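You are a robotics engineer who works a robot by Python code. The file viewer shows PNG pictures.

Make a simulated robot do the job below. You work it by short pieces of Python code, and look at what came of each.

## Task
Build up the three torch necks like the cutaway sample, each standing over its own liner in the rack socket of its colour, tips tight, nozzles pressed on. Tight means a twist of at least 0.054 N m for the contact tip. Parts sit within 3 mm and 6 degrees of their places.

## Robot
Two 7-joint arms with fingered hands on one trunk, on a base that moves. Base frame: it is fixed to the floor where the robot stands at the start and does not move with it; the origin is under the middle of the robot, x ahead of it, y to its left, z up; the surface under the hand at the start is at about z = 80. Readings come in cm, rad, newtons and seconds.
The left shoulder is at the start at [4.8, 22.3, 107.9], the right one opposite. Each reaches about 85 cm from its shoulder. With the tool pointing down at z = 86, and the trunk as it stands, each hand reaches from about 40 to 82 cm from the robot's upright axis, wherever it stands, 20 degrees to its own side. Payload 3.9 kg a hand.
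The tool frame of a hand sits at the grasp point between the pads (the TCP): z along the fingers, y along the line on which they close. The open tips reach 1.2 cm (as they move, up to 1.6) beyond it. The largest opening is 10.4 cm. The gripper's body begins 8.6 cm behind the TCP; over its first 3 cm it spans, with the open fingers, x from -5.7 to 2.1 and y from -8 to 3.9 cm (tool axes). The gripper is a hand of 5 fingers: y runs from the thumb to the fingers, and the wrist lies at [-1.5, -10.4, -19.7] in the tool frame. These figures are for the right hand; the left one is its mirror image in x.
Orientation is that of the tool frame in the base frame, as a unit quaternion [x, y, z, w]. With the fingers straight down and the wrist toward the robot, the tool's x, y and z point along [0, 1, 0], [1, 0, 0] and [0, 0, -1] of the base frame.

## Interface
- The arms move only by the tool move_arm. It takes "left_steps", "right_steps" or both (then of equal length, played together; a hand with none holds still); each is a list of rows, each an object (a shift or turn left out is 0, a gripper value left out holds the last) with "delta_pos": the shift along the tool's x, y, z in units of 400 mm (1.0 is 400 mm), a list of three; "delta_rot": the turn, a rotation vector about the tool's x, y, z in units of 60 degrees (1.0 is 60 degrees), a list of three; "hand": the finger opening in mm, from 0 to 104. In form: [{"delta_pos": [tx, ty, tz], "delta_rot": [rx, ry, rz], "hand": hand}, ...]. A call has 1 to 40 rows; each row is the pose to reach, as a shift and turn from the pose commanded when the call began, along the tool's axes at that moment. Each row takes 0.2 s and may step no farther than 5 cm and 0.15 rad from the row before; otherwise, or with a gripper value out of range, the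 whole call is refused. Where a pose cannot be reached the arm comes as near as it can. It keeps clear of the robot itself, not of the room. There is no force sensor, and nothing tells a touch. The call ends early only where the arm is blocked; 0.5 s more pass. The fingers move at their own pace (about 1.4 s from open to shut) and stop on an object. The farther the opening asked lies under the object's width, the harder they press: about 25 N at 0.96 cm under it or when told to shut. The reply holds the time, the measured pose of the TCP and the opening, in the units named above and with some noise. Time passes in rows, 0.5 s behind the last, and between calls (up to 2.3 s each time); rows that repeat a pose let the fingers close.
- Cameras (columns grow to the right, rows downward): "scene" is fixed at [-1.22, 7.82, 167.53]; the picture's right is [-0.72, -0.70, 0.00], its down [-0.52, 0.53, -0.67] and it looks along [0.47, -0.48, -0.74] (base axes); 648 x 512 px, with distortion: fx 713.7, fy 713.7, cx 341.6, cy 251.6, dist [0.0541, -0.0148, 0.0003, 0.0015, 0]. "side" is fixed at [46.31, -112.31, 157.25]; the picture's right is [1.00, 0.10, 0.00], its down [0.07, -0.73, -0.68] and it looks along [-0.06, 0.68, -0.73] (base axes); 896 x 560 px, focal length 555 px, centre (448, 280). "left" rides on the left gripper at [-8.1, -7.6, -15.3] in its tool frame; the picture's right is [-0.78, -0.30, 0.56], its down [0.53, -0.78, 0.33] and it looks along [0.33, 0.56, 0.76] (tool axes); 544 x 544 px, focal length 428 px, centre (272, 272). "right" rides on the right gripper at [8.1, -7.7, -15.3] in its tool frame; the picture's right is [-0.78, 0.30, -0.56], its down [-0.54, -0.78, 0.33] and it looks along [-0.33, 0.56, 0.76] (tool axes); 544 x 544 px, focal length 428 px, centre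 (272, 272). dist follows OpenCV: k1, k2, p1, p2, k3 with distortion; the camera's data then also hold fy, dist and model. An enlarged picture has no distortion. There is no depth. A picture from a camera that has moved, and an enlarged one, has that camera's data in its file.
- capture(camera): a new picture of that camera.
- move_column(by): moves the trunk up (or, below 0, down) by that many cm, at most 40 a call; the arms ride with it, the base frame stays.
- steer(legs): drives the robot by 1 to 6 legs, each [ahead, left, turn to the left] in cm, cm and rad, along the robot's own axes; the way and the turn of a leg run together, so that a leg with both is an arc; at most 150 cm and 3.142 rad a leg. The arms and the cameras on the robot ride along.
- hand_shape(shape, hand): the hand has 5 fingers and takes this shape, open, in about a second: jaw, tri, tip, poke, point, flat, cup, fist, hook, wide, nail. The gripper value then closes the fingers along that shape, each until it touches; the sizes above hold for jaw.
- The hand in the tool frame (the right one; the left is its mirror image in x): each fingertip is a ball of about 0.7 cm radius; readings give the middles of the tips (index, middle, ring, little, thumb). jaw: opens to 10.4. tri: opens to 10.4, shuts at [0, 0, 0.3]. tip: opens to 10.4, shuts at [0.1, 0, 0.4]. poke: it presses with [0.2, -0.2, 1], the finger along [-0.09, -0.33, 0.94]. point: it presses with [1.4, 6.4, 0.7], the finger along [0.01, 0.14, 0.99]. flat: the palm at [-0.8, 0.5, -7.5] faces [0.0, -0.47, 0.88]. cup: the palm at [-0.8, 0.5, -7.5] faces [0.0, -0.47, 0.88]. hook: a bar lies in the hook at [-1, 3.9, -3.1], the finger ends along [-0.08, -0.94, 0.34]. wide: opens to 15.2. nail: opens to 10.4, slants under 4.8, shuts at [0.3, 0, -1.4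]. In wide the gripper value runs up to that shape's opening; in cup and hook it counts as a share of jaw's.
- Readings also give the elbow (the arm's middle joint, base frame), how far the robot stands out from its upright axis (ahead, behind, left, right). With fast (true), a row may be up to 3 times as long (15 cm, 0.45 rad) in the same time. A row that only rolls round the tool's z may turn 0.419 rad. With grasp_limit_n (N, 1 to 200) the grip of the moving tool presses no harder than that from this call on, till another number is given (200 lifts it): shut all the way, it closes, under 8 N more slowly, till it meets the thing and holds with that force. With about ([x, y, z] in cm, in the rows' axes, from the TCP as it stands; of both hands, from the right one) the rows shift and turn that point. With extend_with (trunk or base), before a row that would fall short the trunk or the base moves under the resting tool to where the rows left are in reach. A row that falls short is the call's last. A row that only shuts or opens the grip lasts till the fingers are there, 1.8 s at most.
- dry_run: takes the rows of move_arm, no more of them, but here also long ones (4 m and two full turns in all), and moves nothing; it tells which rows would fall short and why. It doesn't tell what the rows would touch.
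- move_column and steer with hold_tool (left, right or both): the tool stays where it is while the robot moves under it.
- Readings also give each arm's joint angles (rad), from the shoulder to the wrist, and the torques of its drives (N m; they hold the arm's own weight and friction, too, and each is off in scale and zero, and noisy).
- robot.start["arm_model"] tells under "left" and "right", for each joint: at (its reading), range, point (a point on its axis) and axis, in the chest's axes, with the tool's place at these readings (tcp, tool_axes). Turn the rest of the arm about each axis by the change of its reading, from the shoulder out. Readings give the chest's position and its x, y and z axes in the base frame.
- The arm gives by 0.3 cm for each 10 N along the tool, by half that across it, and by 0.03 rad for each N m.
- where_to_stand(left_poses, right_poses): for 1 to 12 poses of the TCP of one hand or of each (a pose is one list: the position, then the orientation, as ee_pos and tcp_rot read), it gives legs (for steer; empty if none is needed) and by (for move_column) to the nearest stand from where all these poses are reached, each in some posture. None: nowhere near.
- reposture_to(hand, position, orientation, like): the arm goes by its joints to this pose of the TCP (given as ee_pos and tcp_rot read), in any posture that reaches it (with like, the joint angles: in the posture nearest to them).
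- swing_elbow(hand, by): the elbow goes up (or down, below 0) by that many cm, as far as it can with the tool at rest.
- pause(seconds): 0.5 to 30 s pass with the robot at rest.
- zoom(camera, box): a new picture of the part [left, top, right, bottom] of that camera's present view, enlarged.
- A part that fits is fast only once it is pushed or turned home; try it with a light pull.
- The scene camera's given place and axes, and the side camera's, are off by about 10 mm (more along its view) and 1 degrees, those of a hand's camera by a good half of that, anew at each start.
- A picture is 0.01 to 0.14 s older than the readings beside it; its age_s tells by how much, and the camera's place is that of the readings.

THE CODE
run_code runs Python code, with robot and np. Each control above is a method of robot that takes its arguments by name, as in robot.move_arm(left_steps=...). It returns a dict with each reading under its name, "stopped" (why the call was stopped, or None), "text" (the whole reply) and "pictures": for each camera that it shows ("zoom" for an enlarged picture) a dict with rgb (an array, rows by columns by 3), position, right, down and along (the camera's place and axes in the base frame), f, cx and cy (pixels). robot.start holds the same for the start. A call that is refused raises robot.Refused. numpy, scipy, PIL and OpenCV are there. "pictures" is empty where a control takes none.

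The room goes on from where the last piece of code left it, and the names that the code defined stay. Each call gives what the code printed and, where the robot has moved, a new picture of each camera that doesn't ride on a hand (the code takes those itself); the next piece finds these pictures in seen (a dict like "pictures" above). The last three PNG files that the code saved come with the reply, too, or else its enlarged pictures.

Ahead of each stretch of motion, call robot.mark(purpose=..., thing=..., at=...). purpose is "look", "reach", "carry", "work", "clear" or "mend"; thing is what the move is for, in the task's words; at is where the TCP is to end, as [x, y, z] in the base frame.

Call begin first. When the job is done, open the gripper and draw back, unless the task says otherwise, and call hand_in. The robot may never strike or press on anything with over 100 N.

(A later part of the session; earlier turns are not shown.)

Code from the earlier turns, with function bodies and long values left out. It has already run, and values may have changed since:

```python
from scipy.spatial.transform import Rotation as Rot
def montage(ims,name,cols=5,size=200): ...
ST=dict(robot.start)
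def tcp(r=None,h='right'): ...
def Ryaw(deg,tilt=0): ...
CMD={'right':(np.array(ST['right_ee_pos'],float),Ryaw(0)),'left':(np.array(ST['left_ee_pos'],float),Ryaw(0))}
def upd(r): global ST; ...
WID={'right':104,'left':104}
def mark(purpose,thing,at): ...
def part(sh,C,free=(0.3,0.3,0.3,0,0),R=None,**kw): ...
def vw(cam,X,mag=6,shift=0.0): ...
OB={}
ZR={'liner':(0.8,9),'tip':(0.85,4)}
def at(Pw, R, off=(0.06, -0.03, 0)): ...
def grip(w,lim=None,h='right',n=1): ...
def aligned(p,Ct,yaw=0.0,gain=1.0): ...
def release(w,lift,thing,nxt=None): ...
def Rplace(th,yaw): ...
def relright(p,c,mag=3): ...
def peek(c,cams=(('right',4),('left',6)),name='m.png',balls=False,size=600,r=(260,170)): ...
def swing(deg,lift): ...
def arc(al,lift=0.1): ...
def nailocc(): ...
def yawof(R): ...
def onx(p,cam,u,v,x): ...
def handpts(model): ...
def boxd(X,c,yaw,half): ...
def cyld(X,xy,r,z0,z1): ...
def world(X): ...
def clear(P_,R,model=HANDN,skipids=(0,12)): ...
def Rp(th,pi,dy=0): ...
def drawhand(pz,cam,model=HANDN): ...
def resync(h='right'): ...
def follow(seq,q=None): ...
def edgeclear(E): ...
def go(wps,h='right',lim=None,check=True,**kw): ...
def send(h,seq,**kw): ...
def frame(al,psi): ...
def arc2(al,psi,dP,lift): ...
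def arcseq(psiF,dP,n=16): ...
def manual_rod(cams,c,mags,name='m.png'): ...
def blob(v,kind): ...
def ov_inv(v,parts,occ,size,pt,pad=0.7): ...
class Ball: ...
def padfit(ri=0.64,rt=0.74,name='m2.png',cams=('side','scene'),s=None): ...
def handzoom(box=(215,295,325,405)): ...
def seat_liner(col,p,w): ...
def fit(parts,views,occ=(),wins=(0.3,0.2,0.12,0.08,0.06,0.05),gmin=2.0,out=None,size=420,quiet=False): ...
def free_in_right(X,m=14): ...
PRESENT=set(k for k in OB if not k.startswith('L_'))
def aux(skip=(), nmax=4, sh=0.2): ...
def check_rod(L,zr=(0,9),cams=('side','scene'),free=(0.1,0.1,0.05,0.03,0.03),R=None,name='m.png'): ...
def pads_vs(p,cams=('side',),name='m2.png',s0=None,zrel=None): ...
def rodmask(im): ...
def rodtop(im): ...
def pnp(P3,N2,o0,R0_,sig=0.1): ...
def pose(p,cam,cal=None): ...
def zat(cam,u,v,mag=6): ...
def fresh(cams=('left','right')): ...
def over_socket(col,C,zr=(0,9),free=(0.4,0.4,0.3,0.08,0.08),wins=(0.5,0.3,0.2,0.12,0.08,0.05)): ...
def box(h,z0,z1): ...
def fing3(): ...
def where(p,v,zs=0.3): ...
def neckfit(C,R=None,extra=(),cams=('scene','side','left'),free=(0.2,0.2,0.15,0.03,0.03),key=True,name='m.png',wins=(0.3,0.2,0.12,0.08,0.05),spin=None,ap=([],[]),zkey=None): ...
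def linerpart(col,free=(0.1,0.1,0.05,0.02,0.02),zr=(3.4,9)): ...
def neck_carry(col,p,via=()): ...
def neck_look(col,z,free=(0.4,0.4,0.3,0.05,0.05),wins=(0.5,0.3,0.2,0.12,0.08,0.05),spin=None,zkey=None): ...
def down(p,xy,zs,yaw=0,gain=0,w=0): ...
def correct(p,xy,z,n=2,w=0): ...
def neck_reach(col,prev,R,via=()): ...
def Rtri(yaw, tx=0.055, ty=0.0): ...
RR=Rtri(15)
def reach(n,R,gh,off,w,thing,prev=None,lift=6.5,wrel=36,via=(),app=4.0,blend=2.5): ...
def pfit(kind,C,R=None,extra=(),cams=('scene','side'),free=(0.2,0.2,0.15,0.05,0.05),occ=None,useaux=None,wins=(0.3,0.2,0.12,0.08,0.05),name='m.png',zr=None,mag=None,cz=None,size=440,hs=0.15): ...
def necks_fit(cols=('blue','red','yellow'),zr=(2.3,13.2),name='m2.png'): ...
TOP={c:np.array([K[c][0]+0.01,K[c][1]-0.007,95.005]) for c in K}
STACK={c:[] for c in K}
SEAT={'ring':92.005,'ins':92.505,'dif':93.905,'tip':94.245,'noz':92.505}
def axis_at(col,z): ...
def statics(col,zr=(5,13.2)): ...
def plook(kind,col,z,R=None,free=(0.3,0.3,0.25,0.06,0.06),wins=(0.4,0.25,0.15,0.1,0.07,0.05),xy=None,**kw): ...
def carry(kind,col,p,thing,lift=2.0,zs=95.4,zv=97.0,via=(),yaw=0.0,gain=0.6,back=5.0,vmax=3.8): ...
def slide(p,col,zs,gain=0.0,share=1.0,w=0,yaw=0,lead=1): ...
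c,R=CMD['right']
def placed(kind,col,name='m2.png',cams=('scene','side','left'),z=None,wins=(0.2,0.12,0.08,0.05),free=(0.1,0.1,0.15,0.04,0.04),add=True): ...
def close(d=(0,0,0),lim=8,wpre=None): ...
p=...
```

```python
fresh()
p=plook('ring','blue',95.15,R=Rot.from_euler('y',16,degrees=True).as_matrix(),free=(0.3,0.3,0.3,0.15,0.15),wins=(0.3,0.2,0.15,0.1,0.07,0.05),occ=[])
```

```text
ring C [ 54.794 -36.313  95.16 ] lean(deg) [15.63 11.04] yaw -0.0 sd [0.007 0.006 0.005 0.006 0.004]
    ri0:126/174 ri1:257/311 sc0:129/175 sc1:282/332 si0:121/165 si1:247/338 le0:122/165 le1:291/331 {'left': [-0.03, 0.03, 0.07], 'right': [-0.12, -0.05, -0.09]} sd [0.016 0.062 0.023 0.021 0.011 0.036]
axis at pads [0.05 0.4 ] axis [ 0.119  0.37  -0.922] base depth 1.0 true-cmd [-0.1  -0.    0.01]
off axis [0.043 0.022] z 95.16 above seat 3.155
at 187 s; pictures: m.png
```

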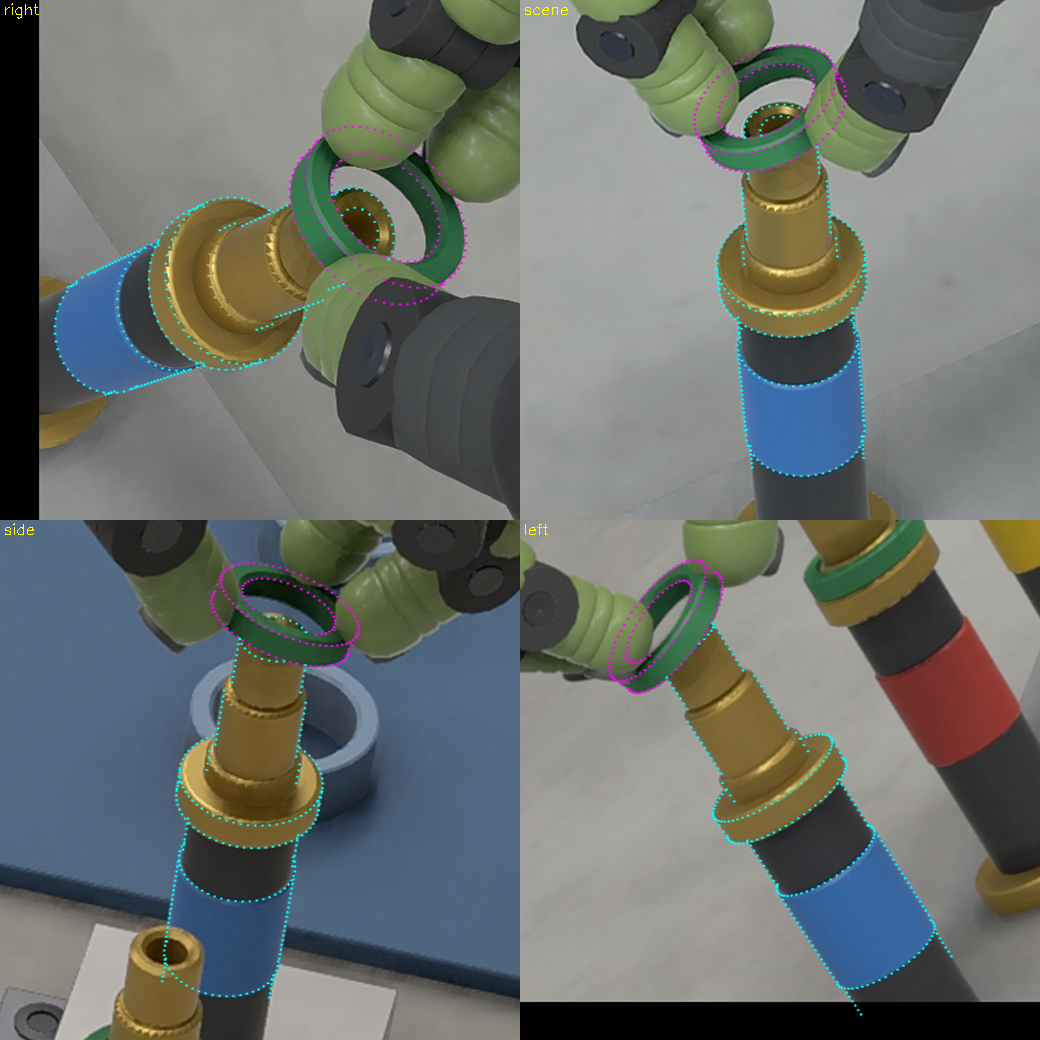

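```python
c,R=CMD['right']
send('right',[(c+[-0.05,-0.035,-0.3],R,0),(c+[-0.06,-0.04,-0.65],R,0),(c+[-0.06,-0.04,-0.95],R,0)]); fresh(); print(ST['right_fingertips'])
p=plook('ring','blue',94.2,R=p['R'],free=(0.3,0.3,0.3,0.15,0.15),wins=(0.3,0.2,0.15,0.1,0.07,0.05),occ=[])
```

```text
t 188.6 right pos [ 54.73 -36.27  95.17] err [ 0.077  0.088 -0.024] roterr(deg) [ 0.189 -0.105  0.05 ] w 1.29 q [-0.674, 1.953, 0.82, 1.751, 1.656, -0.808, 0.262]
[[0.79, 0.81, 0.3], [-0.93, 1.35, 0.47], [-2.48, -0.45, -6.48], [-3.67, -0.46, -7.01], [-0.12, -1.49, 0.37]]
ring C [ 54.733 -36.35   94.123] lean(deg) [15.43 11.61] yaw 0.0 sd [0.007 0.007 0.006 0.006 0.006]
    ri0:102/165 ri1:255/331 sc0:103/164 sc1:171/358 si0:82/147 si1:232/364 le0:95/145 le1:291/350 {'left': [-0.01, 0.01, 0.05], 'right': [-0.01, -0.05, 0.07]} sd [0.018 0.068 0.026 0.022 0.013 0.038]
axis at pads [0.08 0.27] axis [ 0.129  0.369 -0.92 ] base depth 1.12 true-cmd [0.07 0.04 0.05]
off axis [-0.016 -0.019] z 94.123 above seat 2.118
at 189 s; pictures: scene, side, m.png
```

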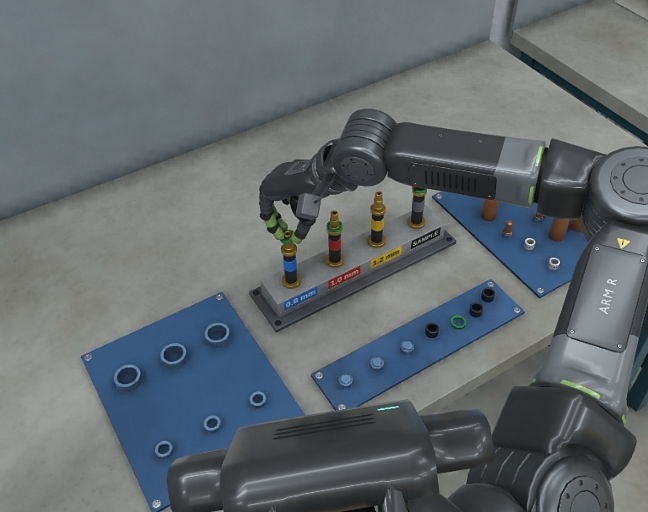

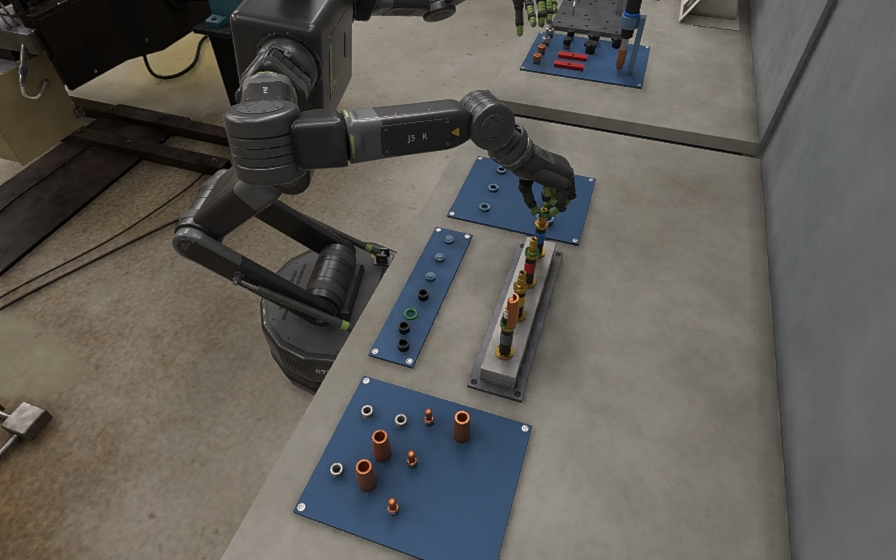

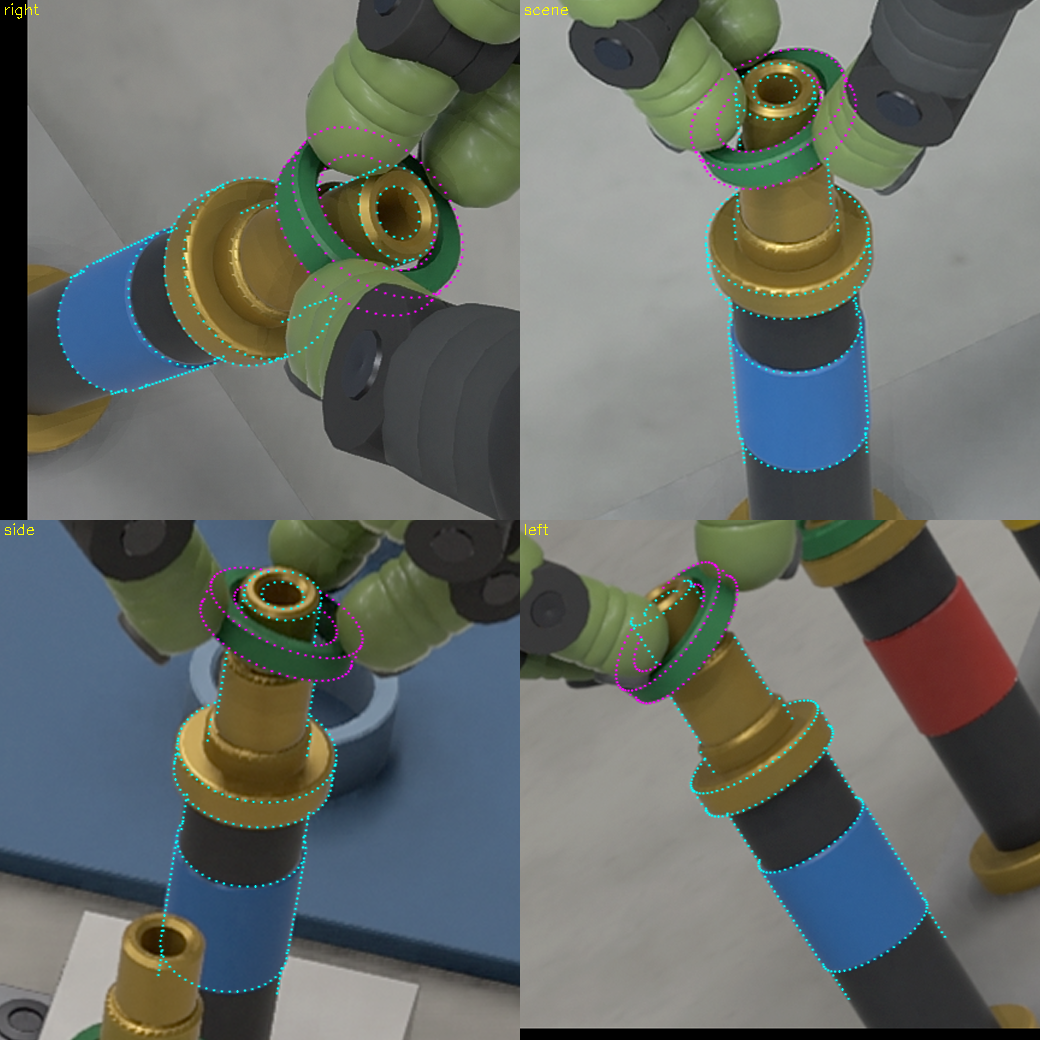

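```python
release(36,3,'green ring'); fresh()
p=plook('ring','blue',92.0,wins=(0.2,0.15,0.1,0.07,0.05))
```

```text
t 190.2 right pos [ 54.72 -36.3   95.17] err [ 0.067  0.058 -0.024] roterr(deg) [ 0.261 -0.011 -0.038] w 3.58 q [-0.674, 1.953, 0.82, 1.751, 1.656, -0.808, 0.262]
ring C [ 54.749 -36.336  91.971] lean(deg) [0.4 0.6] yaw -0.0 sd [0.005 0.006 0.006 0.006 0.006]
    ri0:103/116 ri1:279/314 sc0:125/137 sc1:286/352 si0:117/147 si1:241/353 le0:116/128 le1:283/337 {'left': [-0.04, 0.03, 0.07], 'right': [-0.0, -0.09, 0.02]} sd [0.019 0.072 0.028 0.021 0.012 0.037]
axis at pads [0.07 0.05] axis [ 0.013  0.069 -0.998] base depth 3.22 true-cmd [ 0.07 -0.03 -0.  ]
off axis [ 0.006 -0.013] z 91.971 above seat -0.034
at 190 s; pictures: scene, side, m.png
```

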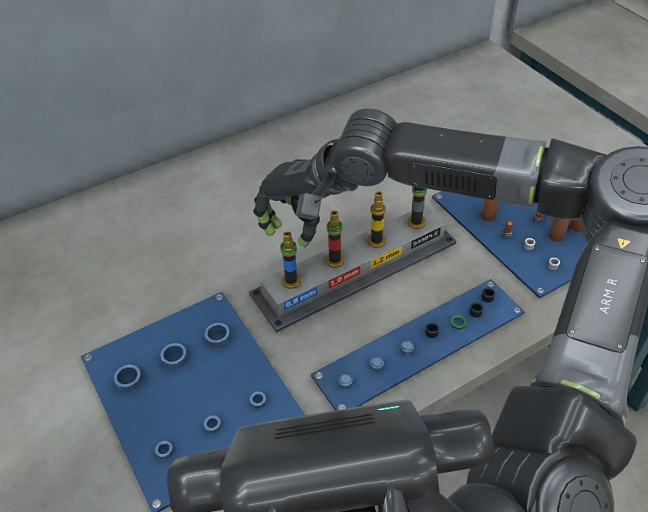

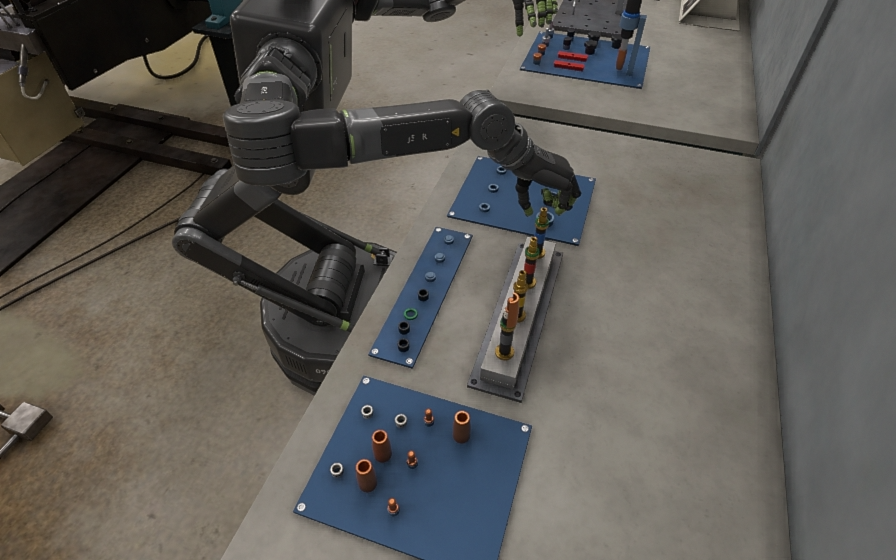

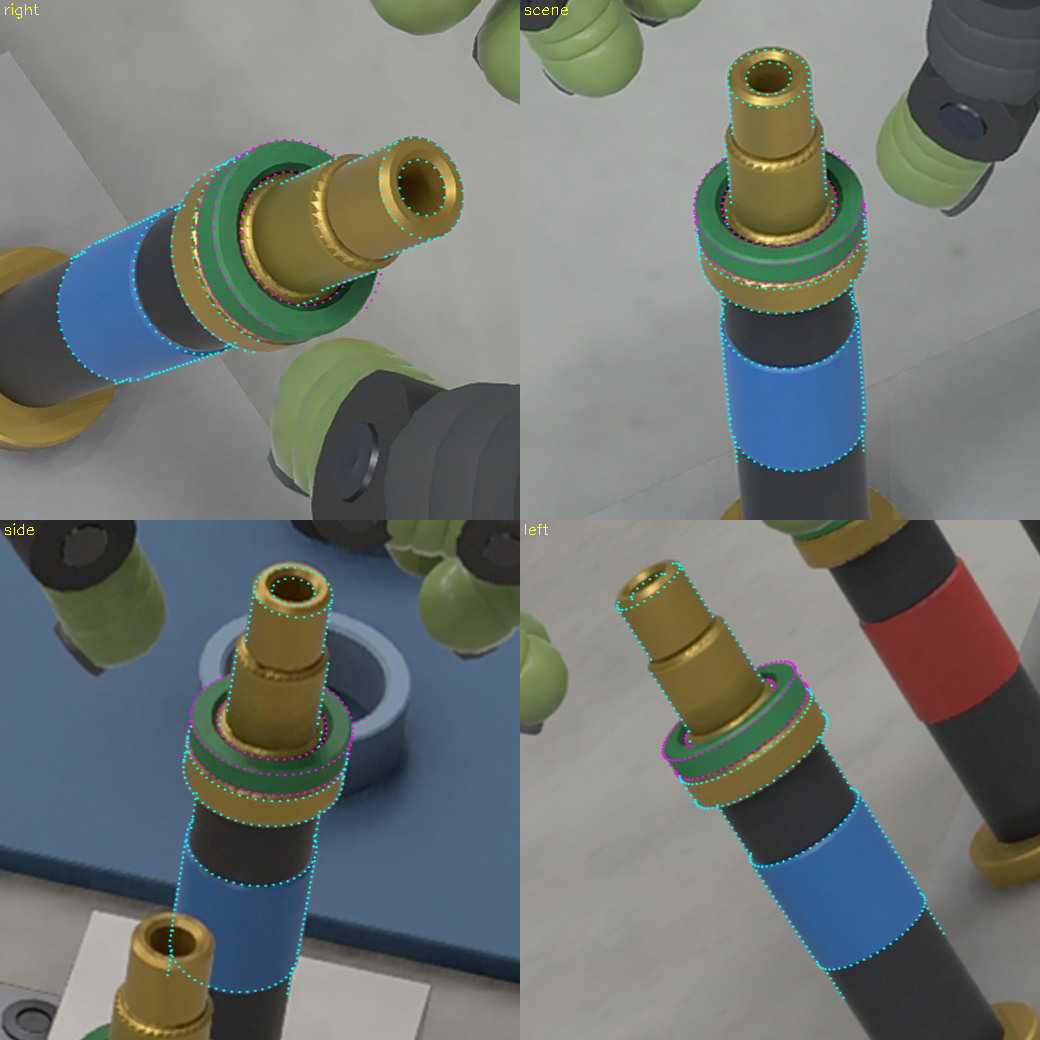

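```python
STACK['blue'].append(('ring',p['C'].copy()))
RN=Ryaw(12); c0,Rn=CMD['right']; c0=c0.copy()
tg=at(OB['R3']+[0,0,-0.55],RN,(0.3,0,0)); mark('reach','green ring',tg)
go([(c0+[0,0,2.8],Rn,38),((48,-40.5,96.5),Rn,50),(tg+[0,0,5.5],RN,70)],blend=2.5,v0=1.0,vend=0.8,acc=0.8)
upd(robot.hand_shape(shape='nail',hand='right')); WID['right']=104; print(ST['right_fingertips'],ST['right_elbow'])
c,R=CMD['right']
send('right',[(tg+[0,0,z],RN,w) for z,w in [(5.0,85),(4.3,68),(3.5,52),(2.7,40),(2.0,35),(1.5,34),(1.2,34)]]); fresh(); print(ST['right_fingertips'])
p=pfit('ring',OB['R3'],free=(0,0,0),useaux=('R3',),occ=nailocc(),mag=3)
peek(OB['R3']+[0,0,1.0],cams=(('right',3),('scene',6),('side',6),('left',6)),name='m2.png',size=520,r=(270,130))
```

```text
t 192.9 right pos [ 32.75 -51.02  85.65] err [-0.186  0.001 -0.073] roterr(deg) [ 0.373 -0.449 -0.071] w 6.92 q [-0.609, 0.995, 1.051, 2.016, 1.447, -1.304, -0.271]
[[-0.01, 5.88, 0.16], [-0.9, -0.45, -4.28], [-2.52, -0.67, -5.59], [-3.63, -0.89, -6.28], [0.02, -5.92, 0.18]] [-5.63, -50.75, 94.98]
t 195.8 right pos [ 32.89 -50.98  81.34] err [-0.046  0.041 -0.083] roterr(deg) [ 0.284 -0.377 -0.071] w 3.41 q [-0.635, 0.967, 0.951, 1.997, 1.407, -1.187, -0.307]
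[[0.17, 2.35, -1.37], [-0.85, -0.43, -4.83], [-2.52, -0.67, -5.59], [-3.63, -0.89, -6.28], [0.05, -2.52, -1.54]]
    ri0:167/173 sc0:159/176 si0:43/46 ri1:164/164 {'right': [-0.06, 0.02, 0.03]} sd [0.021 0.013 0.035]
axis at pads [0.21 0.09] axis [ 0.003  0.007 -1.   ] base depth 0.6 true-cmd [-0.11  0.06 -0.05]
at 196 s; pictures: scene, side, m.png, m2.png
```

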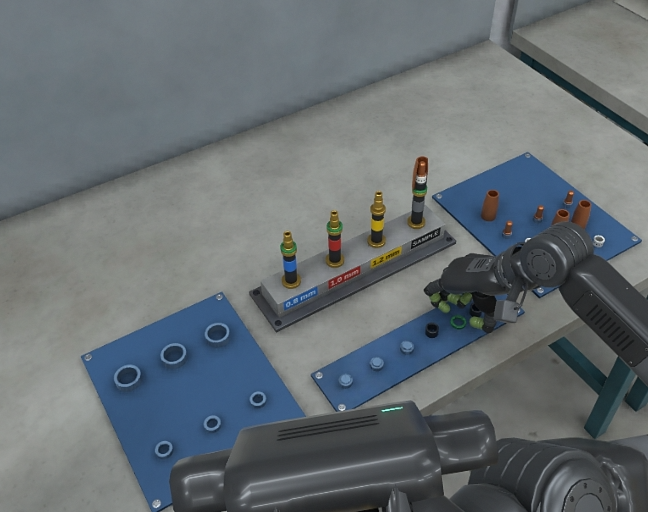

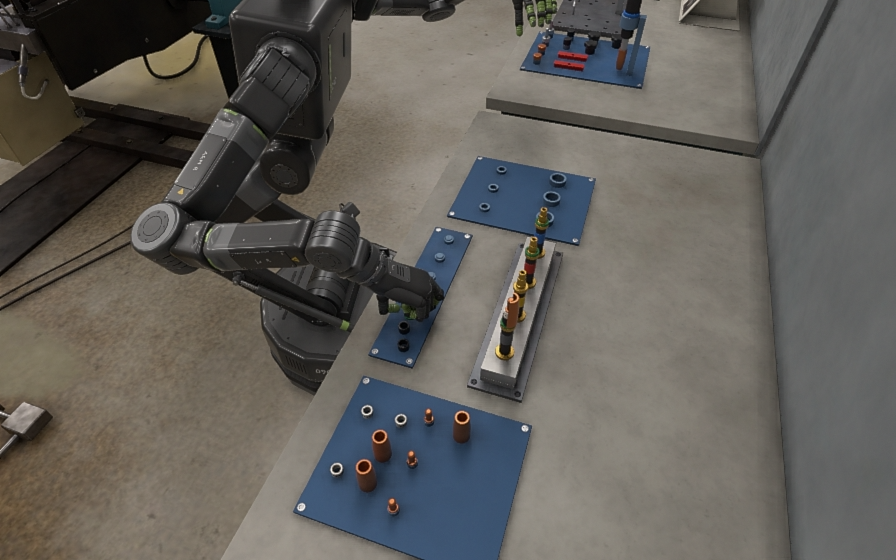

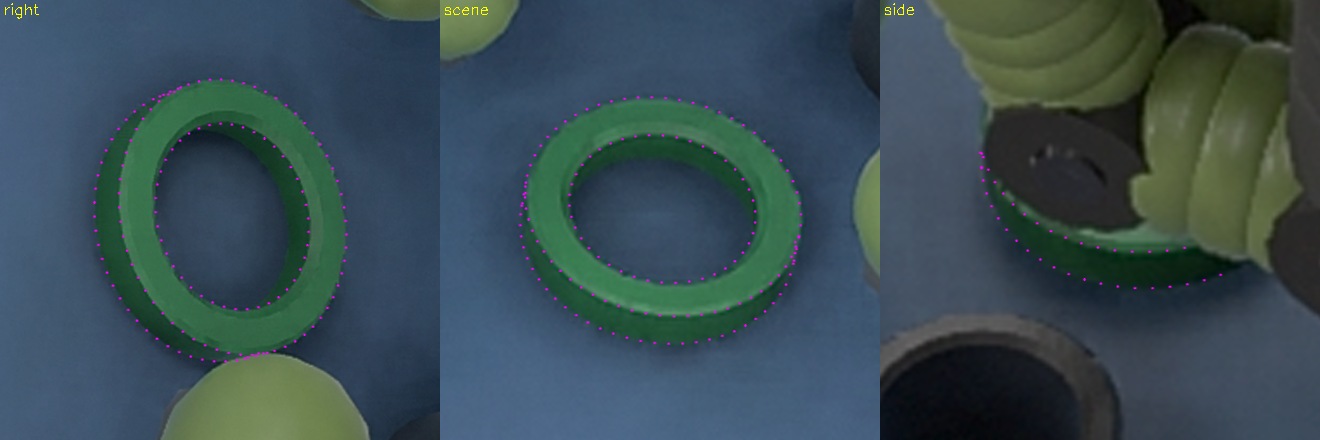

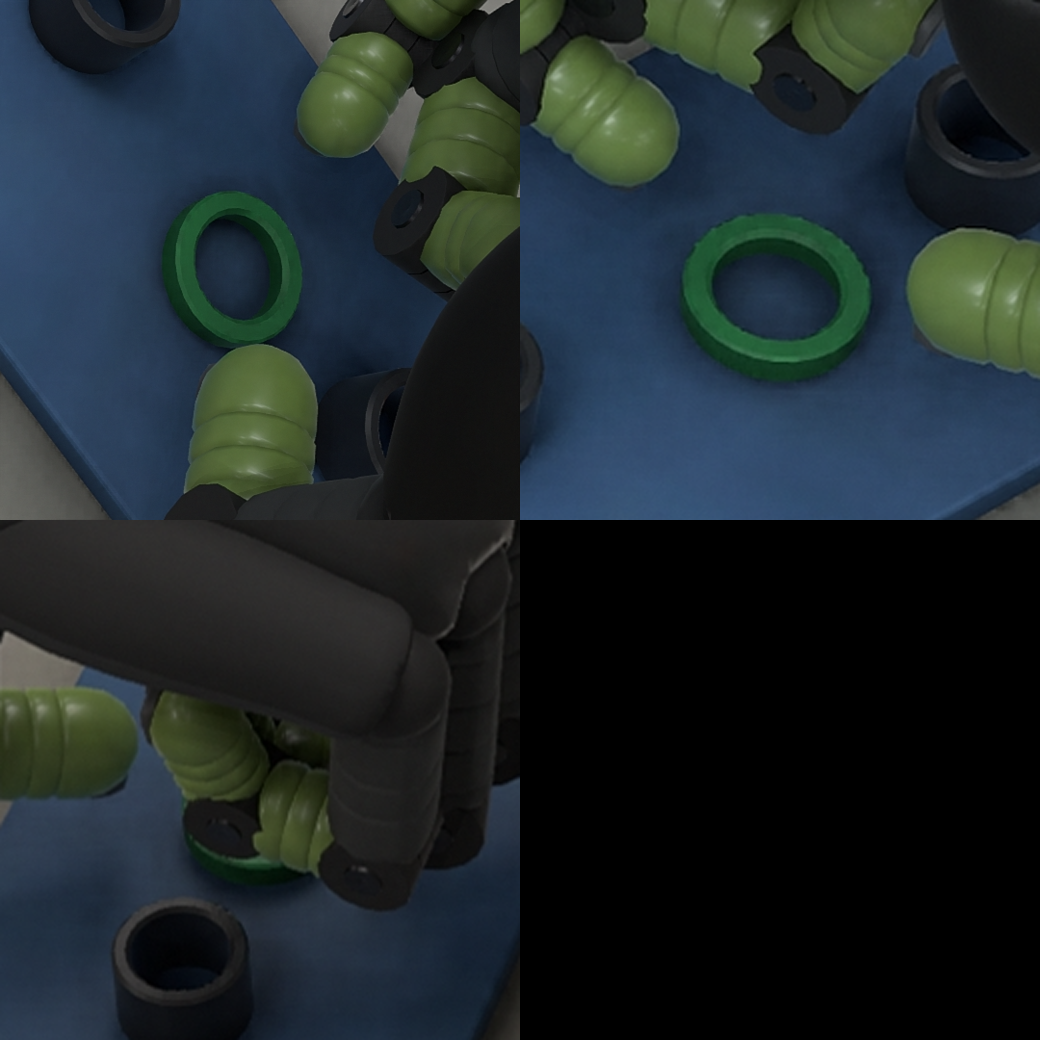

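```python
c,R=CMD['right']; c=c+R@[0.02,0.08,0]
send('right',[(c-[0,0,d],R,34) for d in (0.5,0.9,1.12,1.22)]); t,_=tcp(); print('tcp z',t[2],ST['right_fingertips'])
grip(0,5); fresh(); print(ST['right_fingertips'])
p=pfit('ring',OB['R3'],useaux=('R3',),occ=nailocc(),mag=4)
peek(OB['R3']+[0,0,0.6],cams=(('right',5),('scene',6),('side',6)),name='m2.png',size=520,r=(270,100))
```

```text
t 196.9 right pos [ 33.   -51.04  80.1 ] err [-0.01  -0.055 -0.103] roterr(deg) [ 0.212 -0.466 -0.071] w 3.4 q [-0.632, 0.956, 0.918, 1.984, 1.393, -1.159, -0.323]
tcp z 80.1 [[0.18, 2.45, -1.34], [-0.92, -0.45, -4.73], [-2.52, -0.61, -5.42], [-3.63, -0.79, -6.02], [0.21, -2.5, -1.51]]
t 198.5 right pos [ 33.   -51.03  80.19] err [-0.01  -0.045 -0.013] roterr(deg) [ 0.284 -0.377 -0.071] w 1.76 q [-0.632, 0.956, 0.92, 1.984, 1.393, -1.161, -0.323]
[[0.33, 1.6, -1.25], [-0.92, -0.45, -5.18], [-2.5, -0.66, -6.05], [-3.57, -0.81, -6.47], [0.33, -1.77, -1.51]]
ring C [ 32.8   -50.725  80.802] lean(deg) [-0.49 -0.36] yaw -0.0 sd [0.024 0.032 0.045 0.013 0.01 ]
    ri0:110/111 sc0:118/123 ri1:158/164 {'right': [0.02, 0.24, 0.09]} sd [0.045 0.015 0.053]
axis at pads [ 0.11 -0.19] axis [-0.001 -0.002 -1.   ] base depth -0.53 true-cmd [0.01 0.19 0.07]
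at 198 s; pictures: scene, side, m.png, m2.png
```

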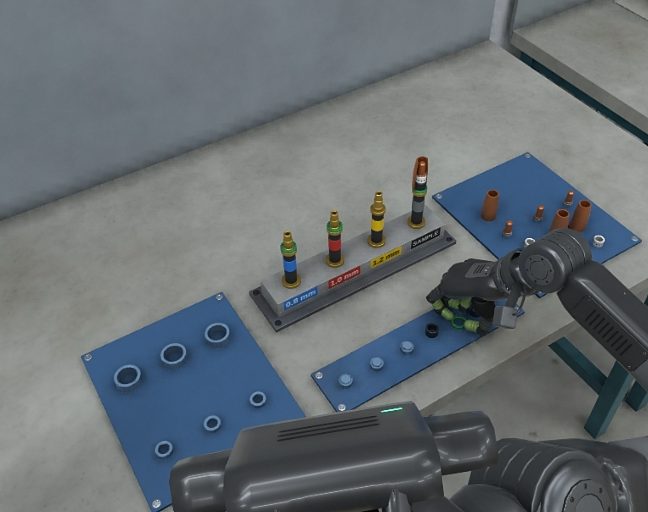

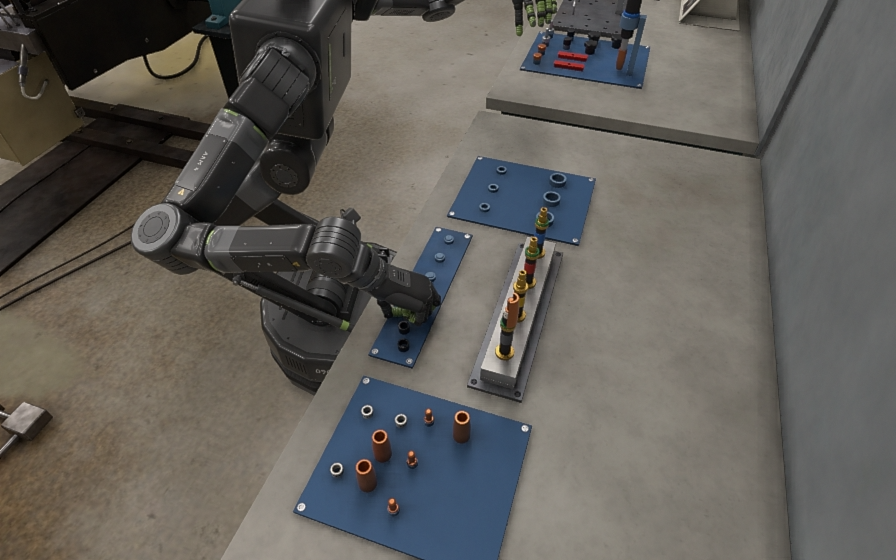

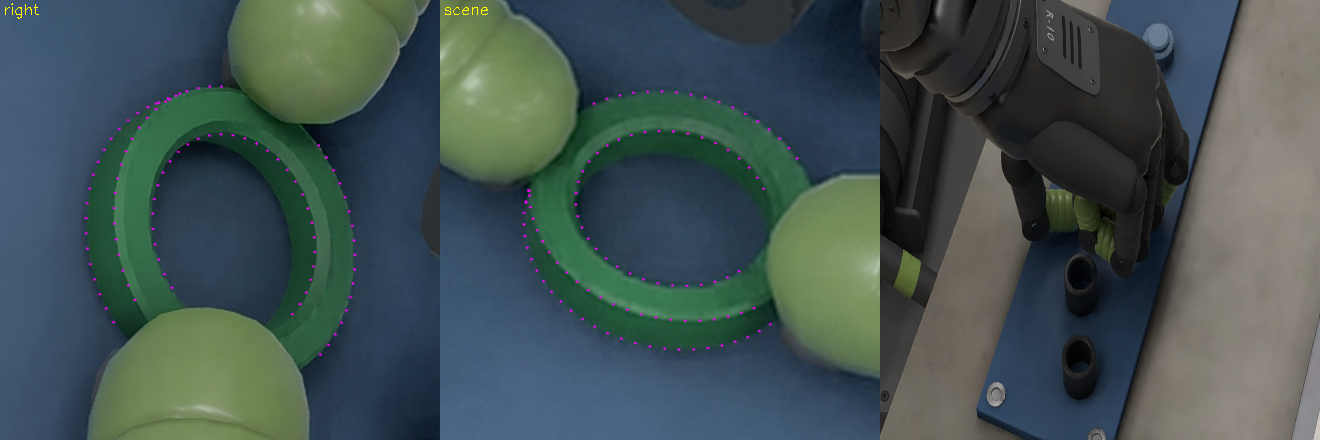

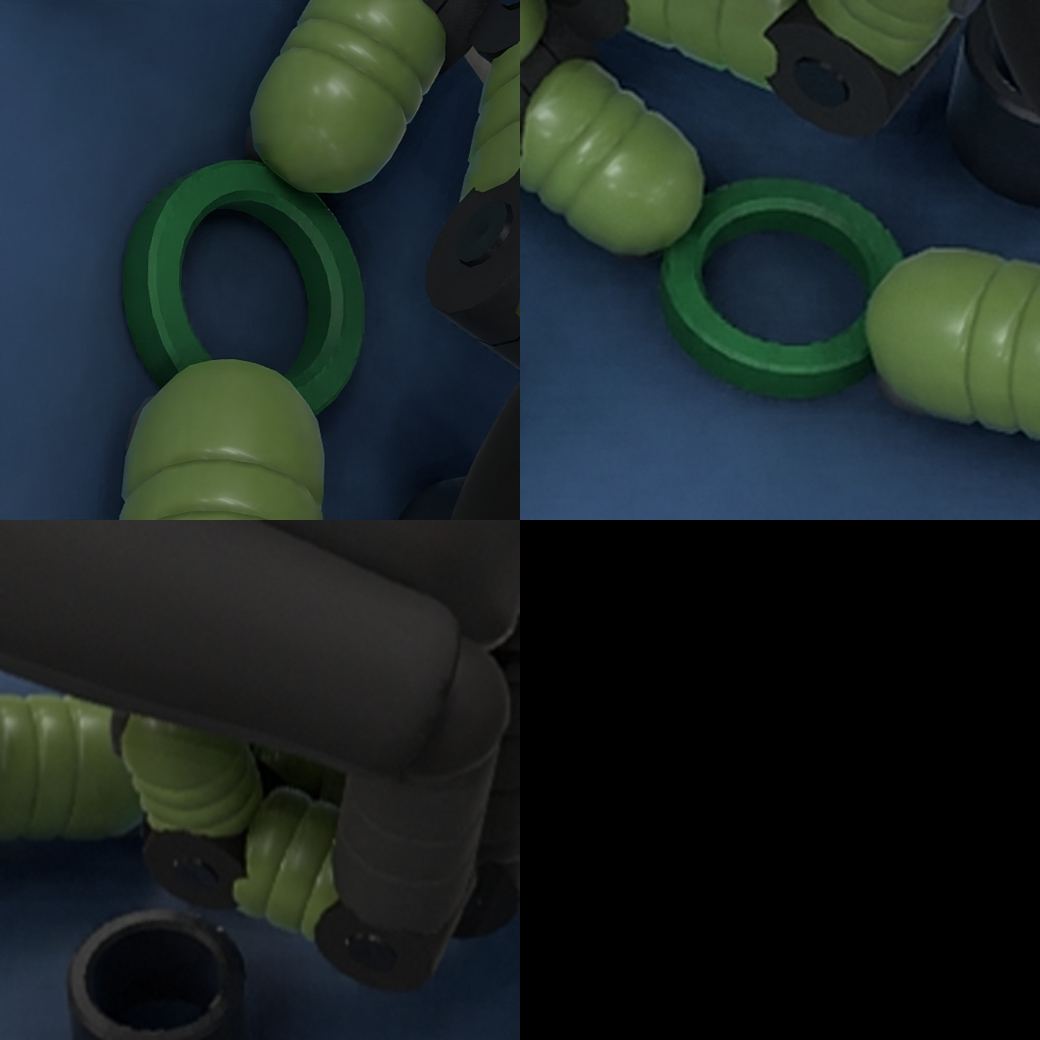

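```python
PRESENT.discard('R3'); c,R=CMD['right']; mark('carry','green ring',[TOP['yellow'][0],TOP['yellow'][1],93.4])
send('right',[(c+[0,0,d],R,0) for d in (0.5,1.2)]); fresh(); print(ST['right_fingertips'])
p=pfit('ring',OB['R3']+[0,0,1.15],useaux=('R3',),occ=nailocc(),mag=4,free=(0.2,0.2,0.2,0.12,0.12))
peek(OB['R3']+[0,0,1.6],cams=(('right',5),('scene',6),('side',6)),name='m2.png',size=520,r=(270,100))
```

```text
t 199.4 right pos [ 32.9  -51.05  81.25] err [-0.11  -0.065 -0.153] roterr(deg) [ 0.212 -0.466 -0.071] w 1.75 q [-0.632, 0.965, 0.951, 1.995, 1.405, -1.19, -0.311]
[[0.33, 1.6, -1.25], [-0.95, -0.21, -5.75], [-2.45, -0.57, -6.36], [-3.7, -0.55, -6.91], [0.28, -1.8, -1.35]]
ring C [ 32.784 -50.767  81.938] lean(deg) [-1.9   0.81] yaw 0.0 sd [0.023 0.03  0.043 0.013 0.011]
    ri0:112/117 sc0:118/124 ri1:162/164 {'right': [-0.06, 0.06, 0.08]} sd [0.037 0.014 0.047]
axis at pads [0.21 0.01] axis [ 0.023 -0.021 -1.   ] base depth -0.61 true-cmd [-0.17 -0.01 -0.08]
at 199 s; pictures: scene, side, m.png, m2.png
```

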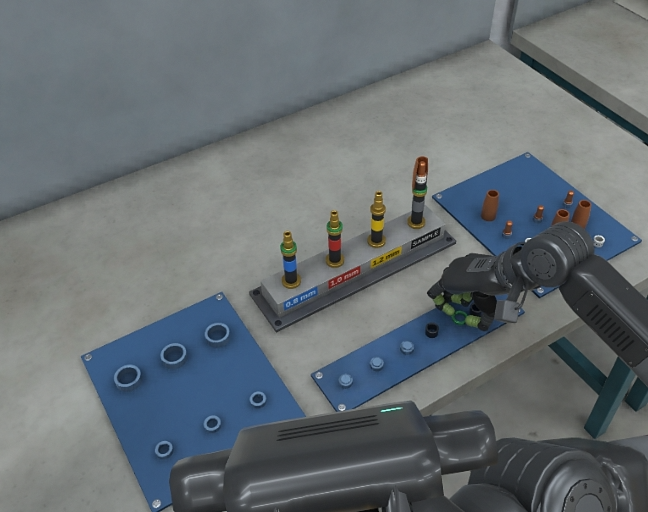

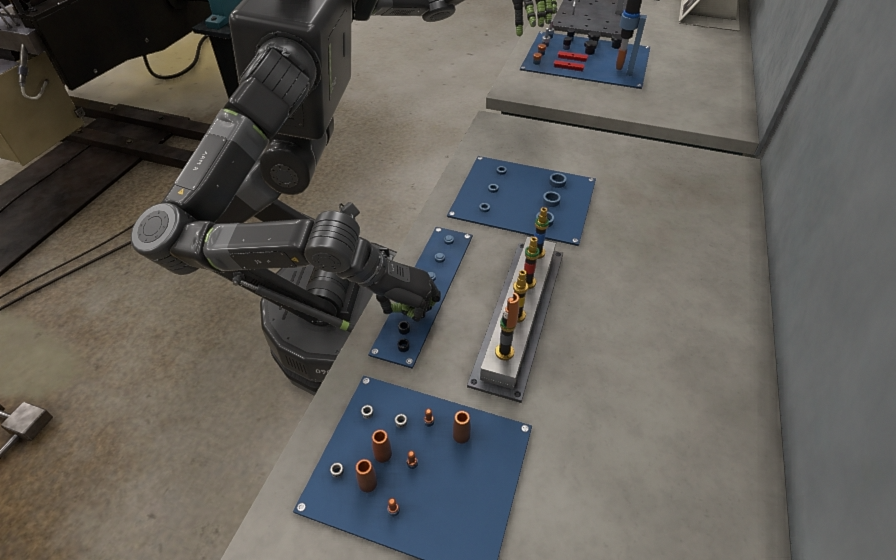

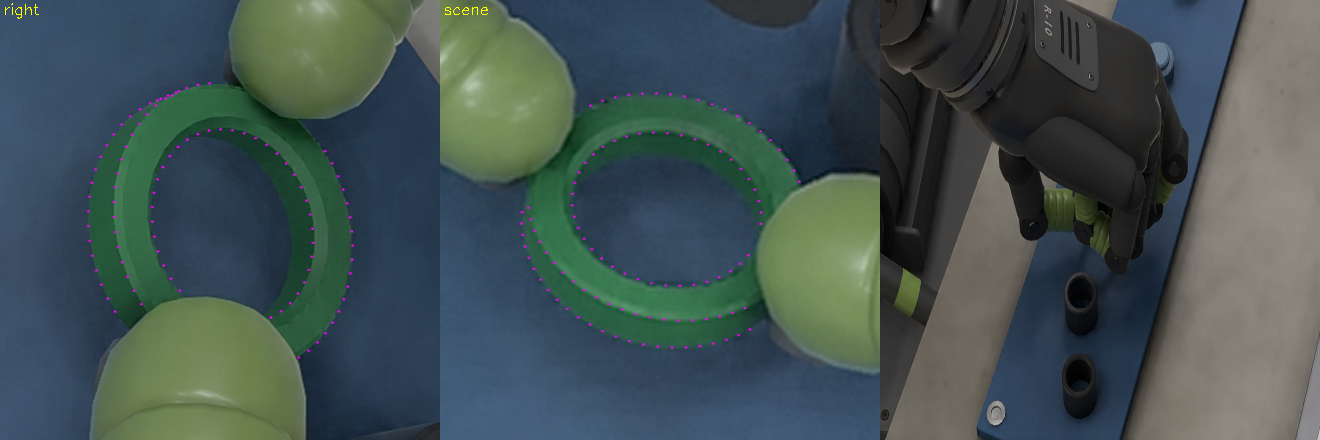

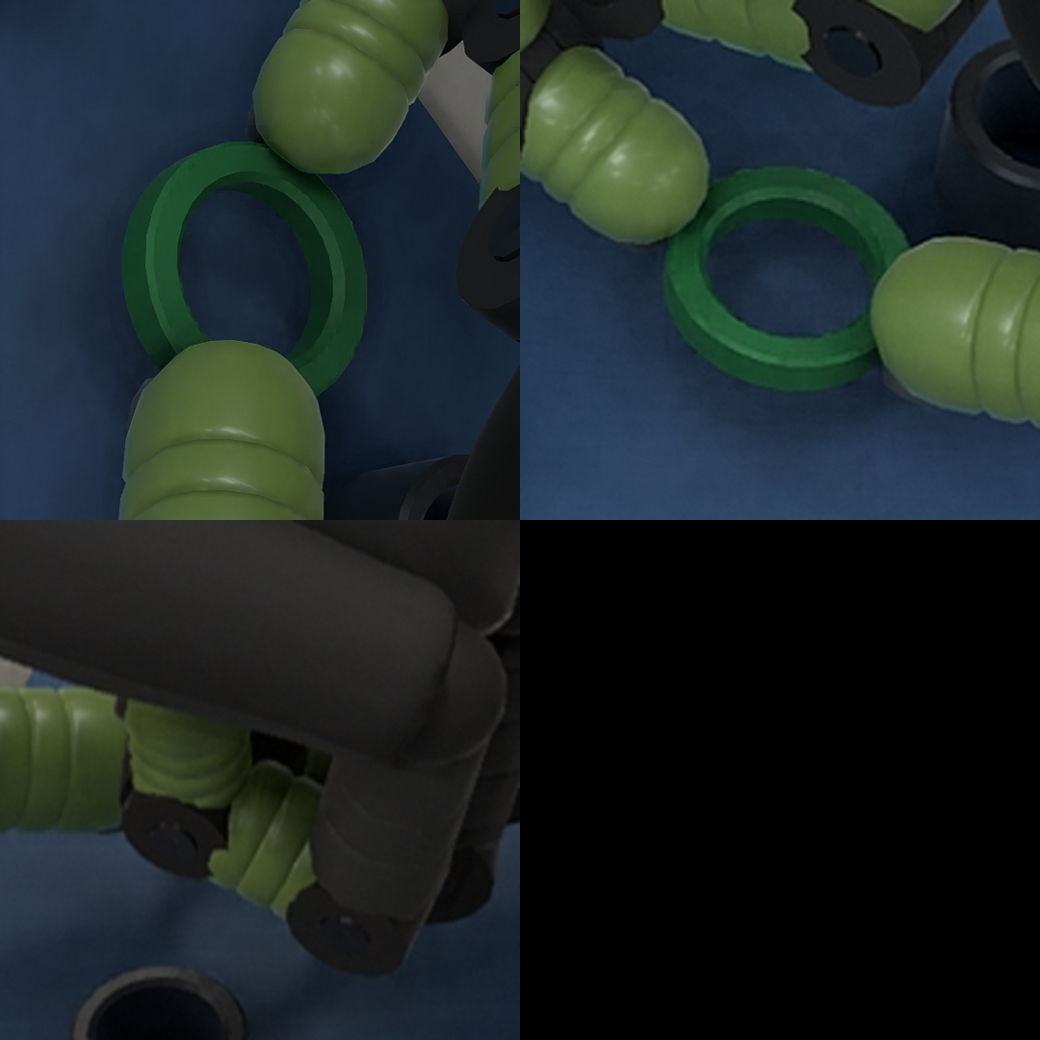

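```python
A=handzoom((225,300,335,410)).copy()
C=p['C']; go([aligned(p,C+[0,0,1.5],gain=0),aligned(p,[38.5,-51.1,85.5],gain=0.4)],blend=1.5,v0=0.7,vend=0.8,acc=0.5); print(ST['right_fingertips']); fresh()
B=handzoom((225,300,335,410)).copy()
montage([A,B],'m2.png',2,544)
p=pfit('ring',np.array([38.5,-51.1,85.5]),useaux=('R3',),occ=nailocc(),mag=4,free=(0.2,0.2,0.2,0.12,0.12))
```

```text
t 201.2 right pos [ 38.77 -51.47  84.9 ] err [ 0.05  -0.155 -0.061] roterr(deg) [ 0.036 -0.313  0.017] w 1.75 q [-0.531, 1.197, 0.848, 1.866, 1.466, -1.168, -0.211]
[[0.33, 1.6, -1.25], [-0.95, -0.21, -5.75], [-2.45, -0.57, -6.36], [-3.7, -0.55, -6.91], [0.28, -1.8, -1.35]]
ring C [ 38.609 -51.178  85.485] lean(deg) [-0.48  1.01] yaw 0.0 sd [0.014 0.013 0.016 0.012 0.01 ]
    ri0:115/117 sc0:119/124 si0:12/12 ri1:158/162 {'right': [-0.12, 0.05, 0.08]} sd [0.017 0.011 0.031]
axis at pads [0.23 0.02] axis [ 0.027 -0.011 -1.   ] base depth -0.51 true-cmd [-0.07 -0.11  0.02]
at 201 s; pictures: scene, side, m2.png, m.png
```

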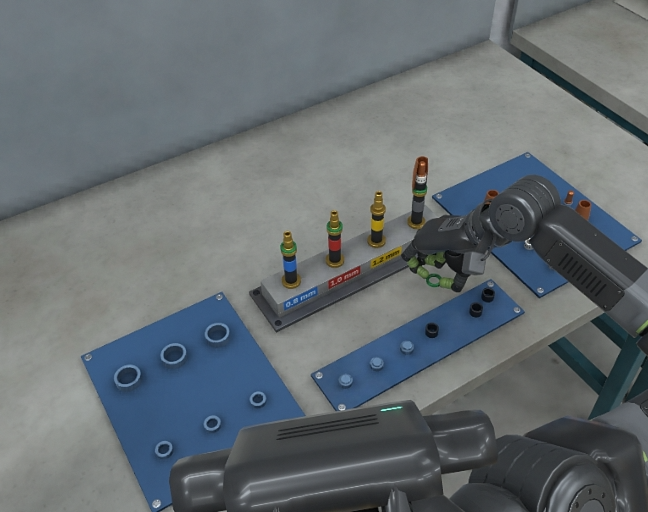

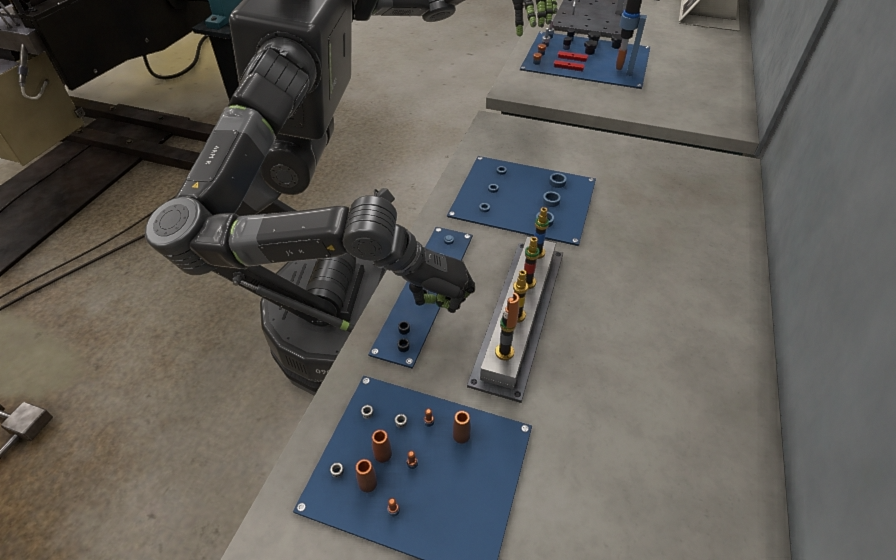

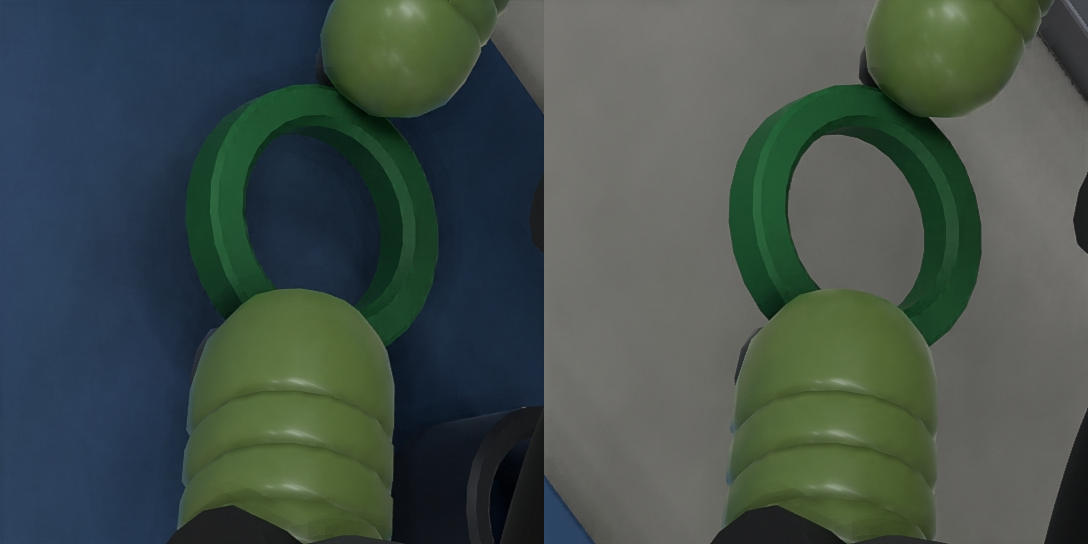

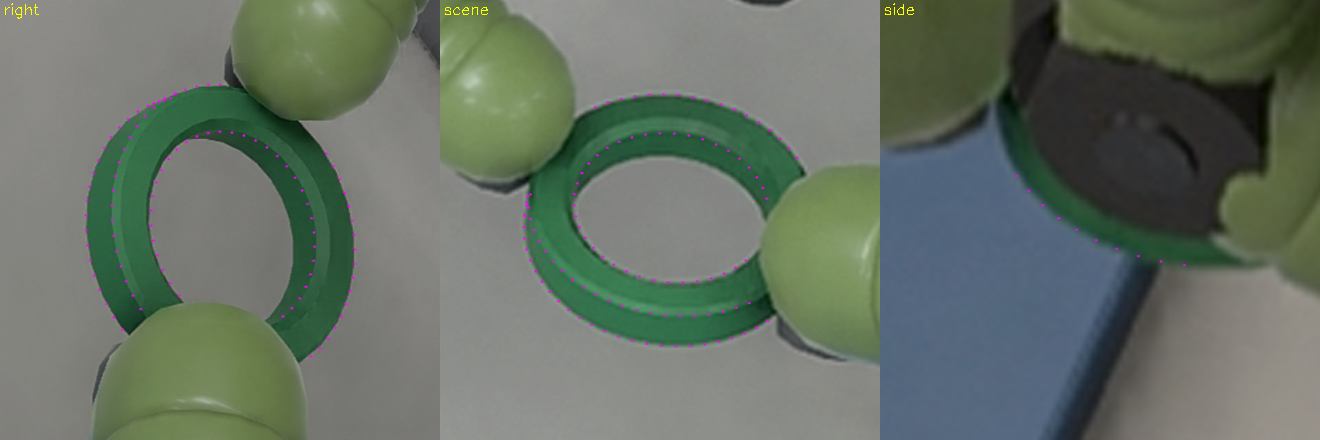

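```python
t=TOP['yellow']
go([aligned(p,[42.5,-51.3,95.0],gain=0.3),aligned(p,[45.5,-51.5,96.9],gain=0.4),aligned(p,[t[0],t[1],96.9],gain=0.5),aligned(p,[t[0],t[1],95.35],gain=0.5)],blend=2.5,v0=1.0,vend=0.35,acc=0.6,vmax=3.2); print(ST['right_fingertips']); fresh()
p=plook('ring','yellow',95.35,occ=nailocc())
```

```text
t 204.6 right pos [ 51.5  -52.02  94.7 ] err [ 0.086  0.041 -0.124] roterr(deg) [-0.18  -0.198  0.015] w 1.71 q [-0.59, 1.789, 0.75, 1.428, 1.888, -0.993, -0.243]
[[0.33, 1.6, -1.25], [-0.95, -0.21, -5.75], [-2.5, -0.45, -6.31], [-3.7, -0.55, -6.91], [0.28, -1.8, -1.35]]
ring C [ 51.21  -51.845  95.398] lean(deg) [0.08 3.35] yaw -0.0 sd [0.009 0.007 0.006 0.007 0.006]
    ri0:104/113 ri1:247/290 sc0:112/115 sc1:291/333 si0:35/46 si1:221/328 le0:82/83 le1:290/363 {'left': [-0.05, -0.0, 0.07], 'right': [-0.19, -0.03, -0.03]} sd [0.012 0.071 0.021 0.019 0.013 0.037]
axis at pads [ 0.16 -0.07] axis [ 0.071  0.002 -0.997] base depth -0.73 true-cmd [-0.1   0.01 -0.16]
off axis [-0.101  0.087] z 95.398 above seat 3.393
at 205 s; pictures: scene, side, m.png
```

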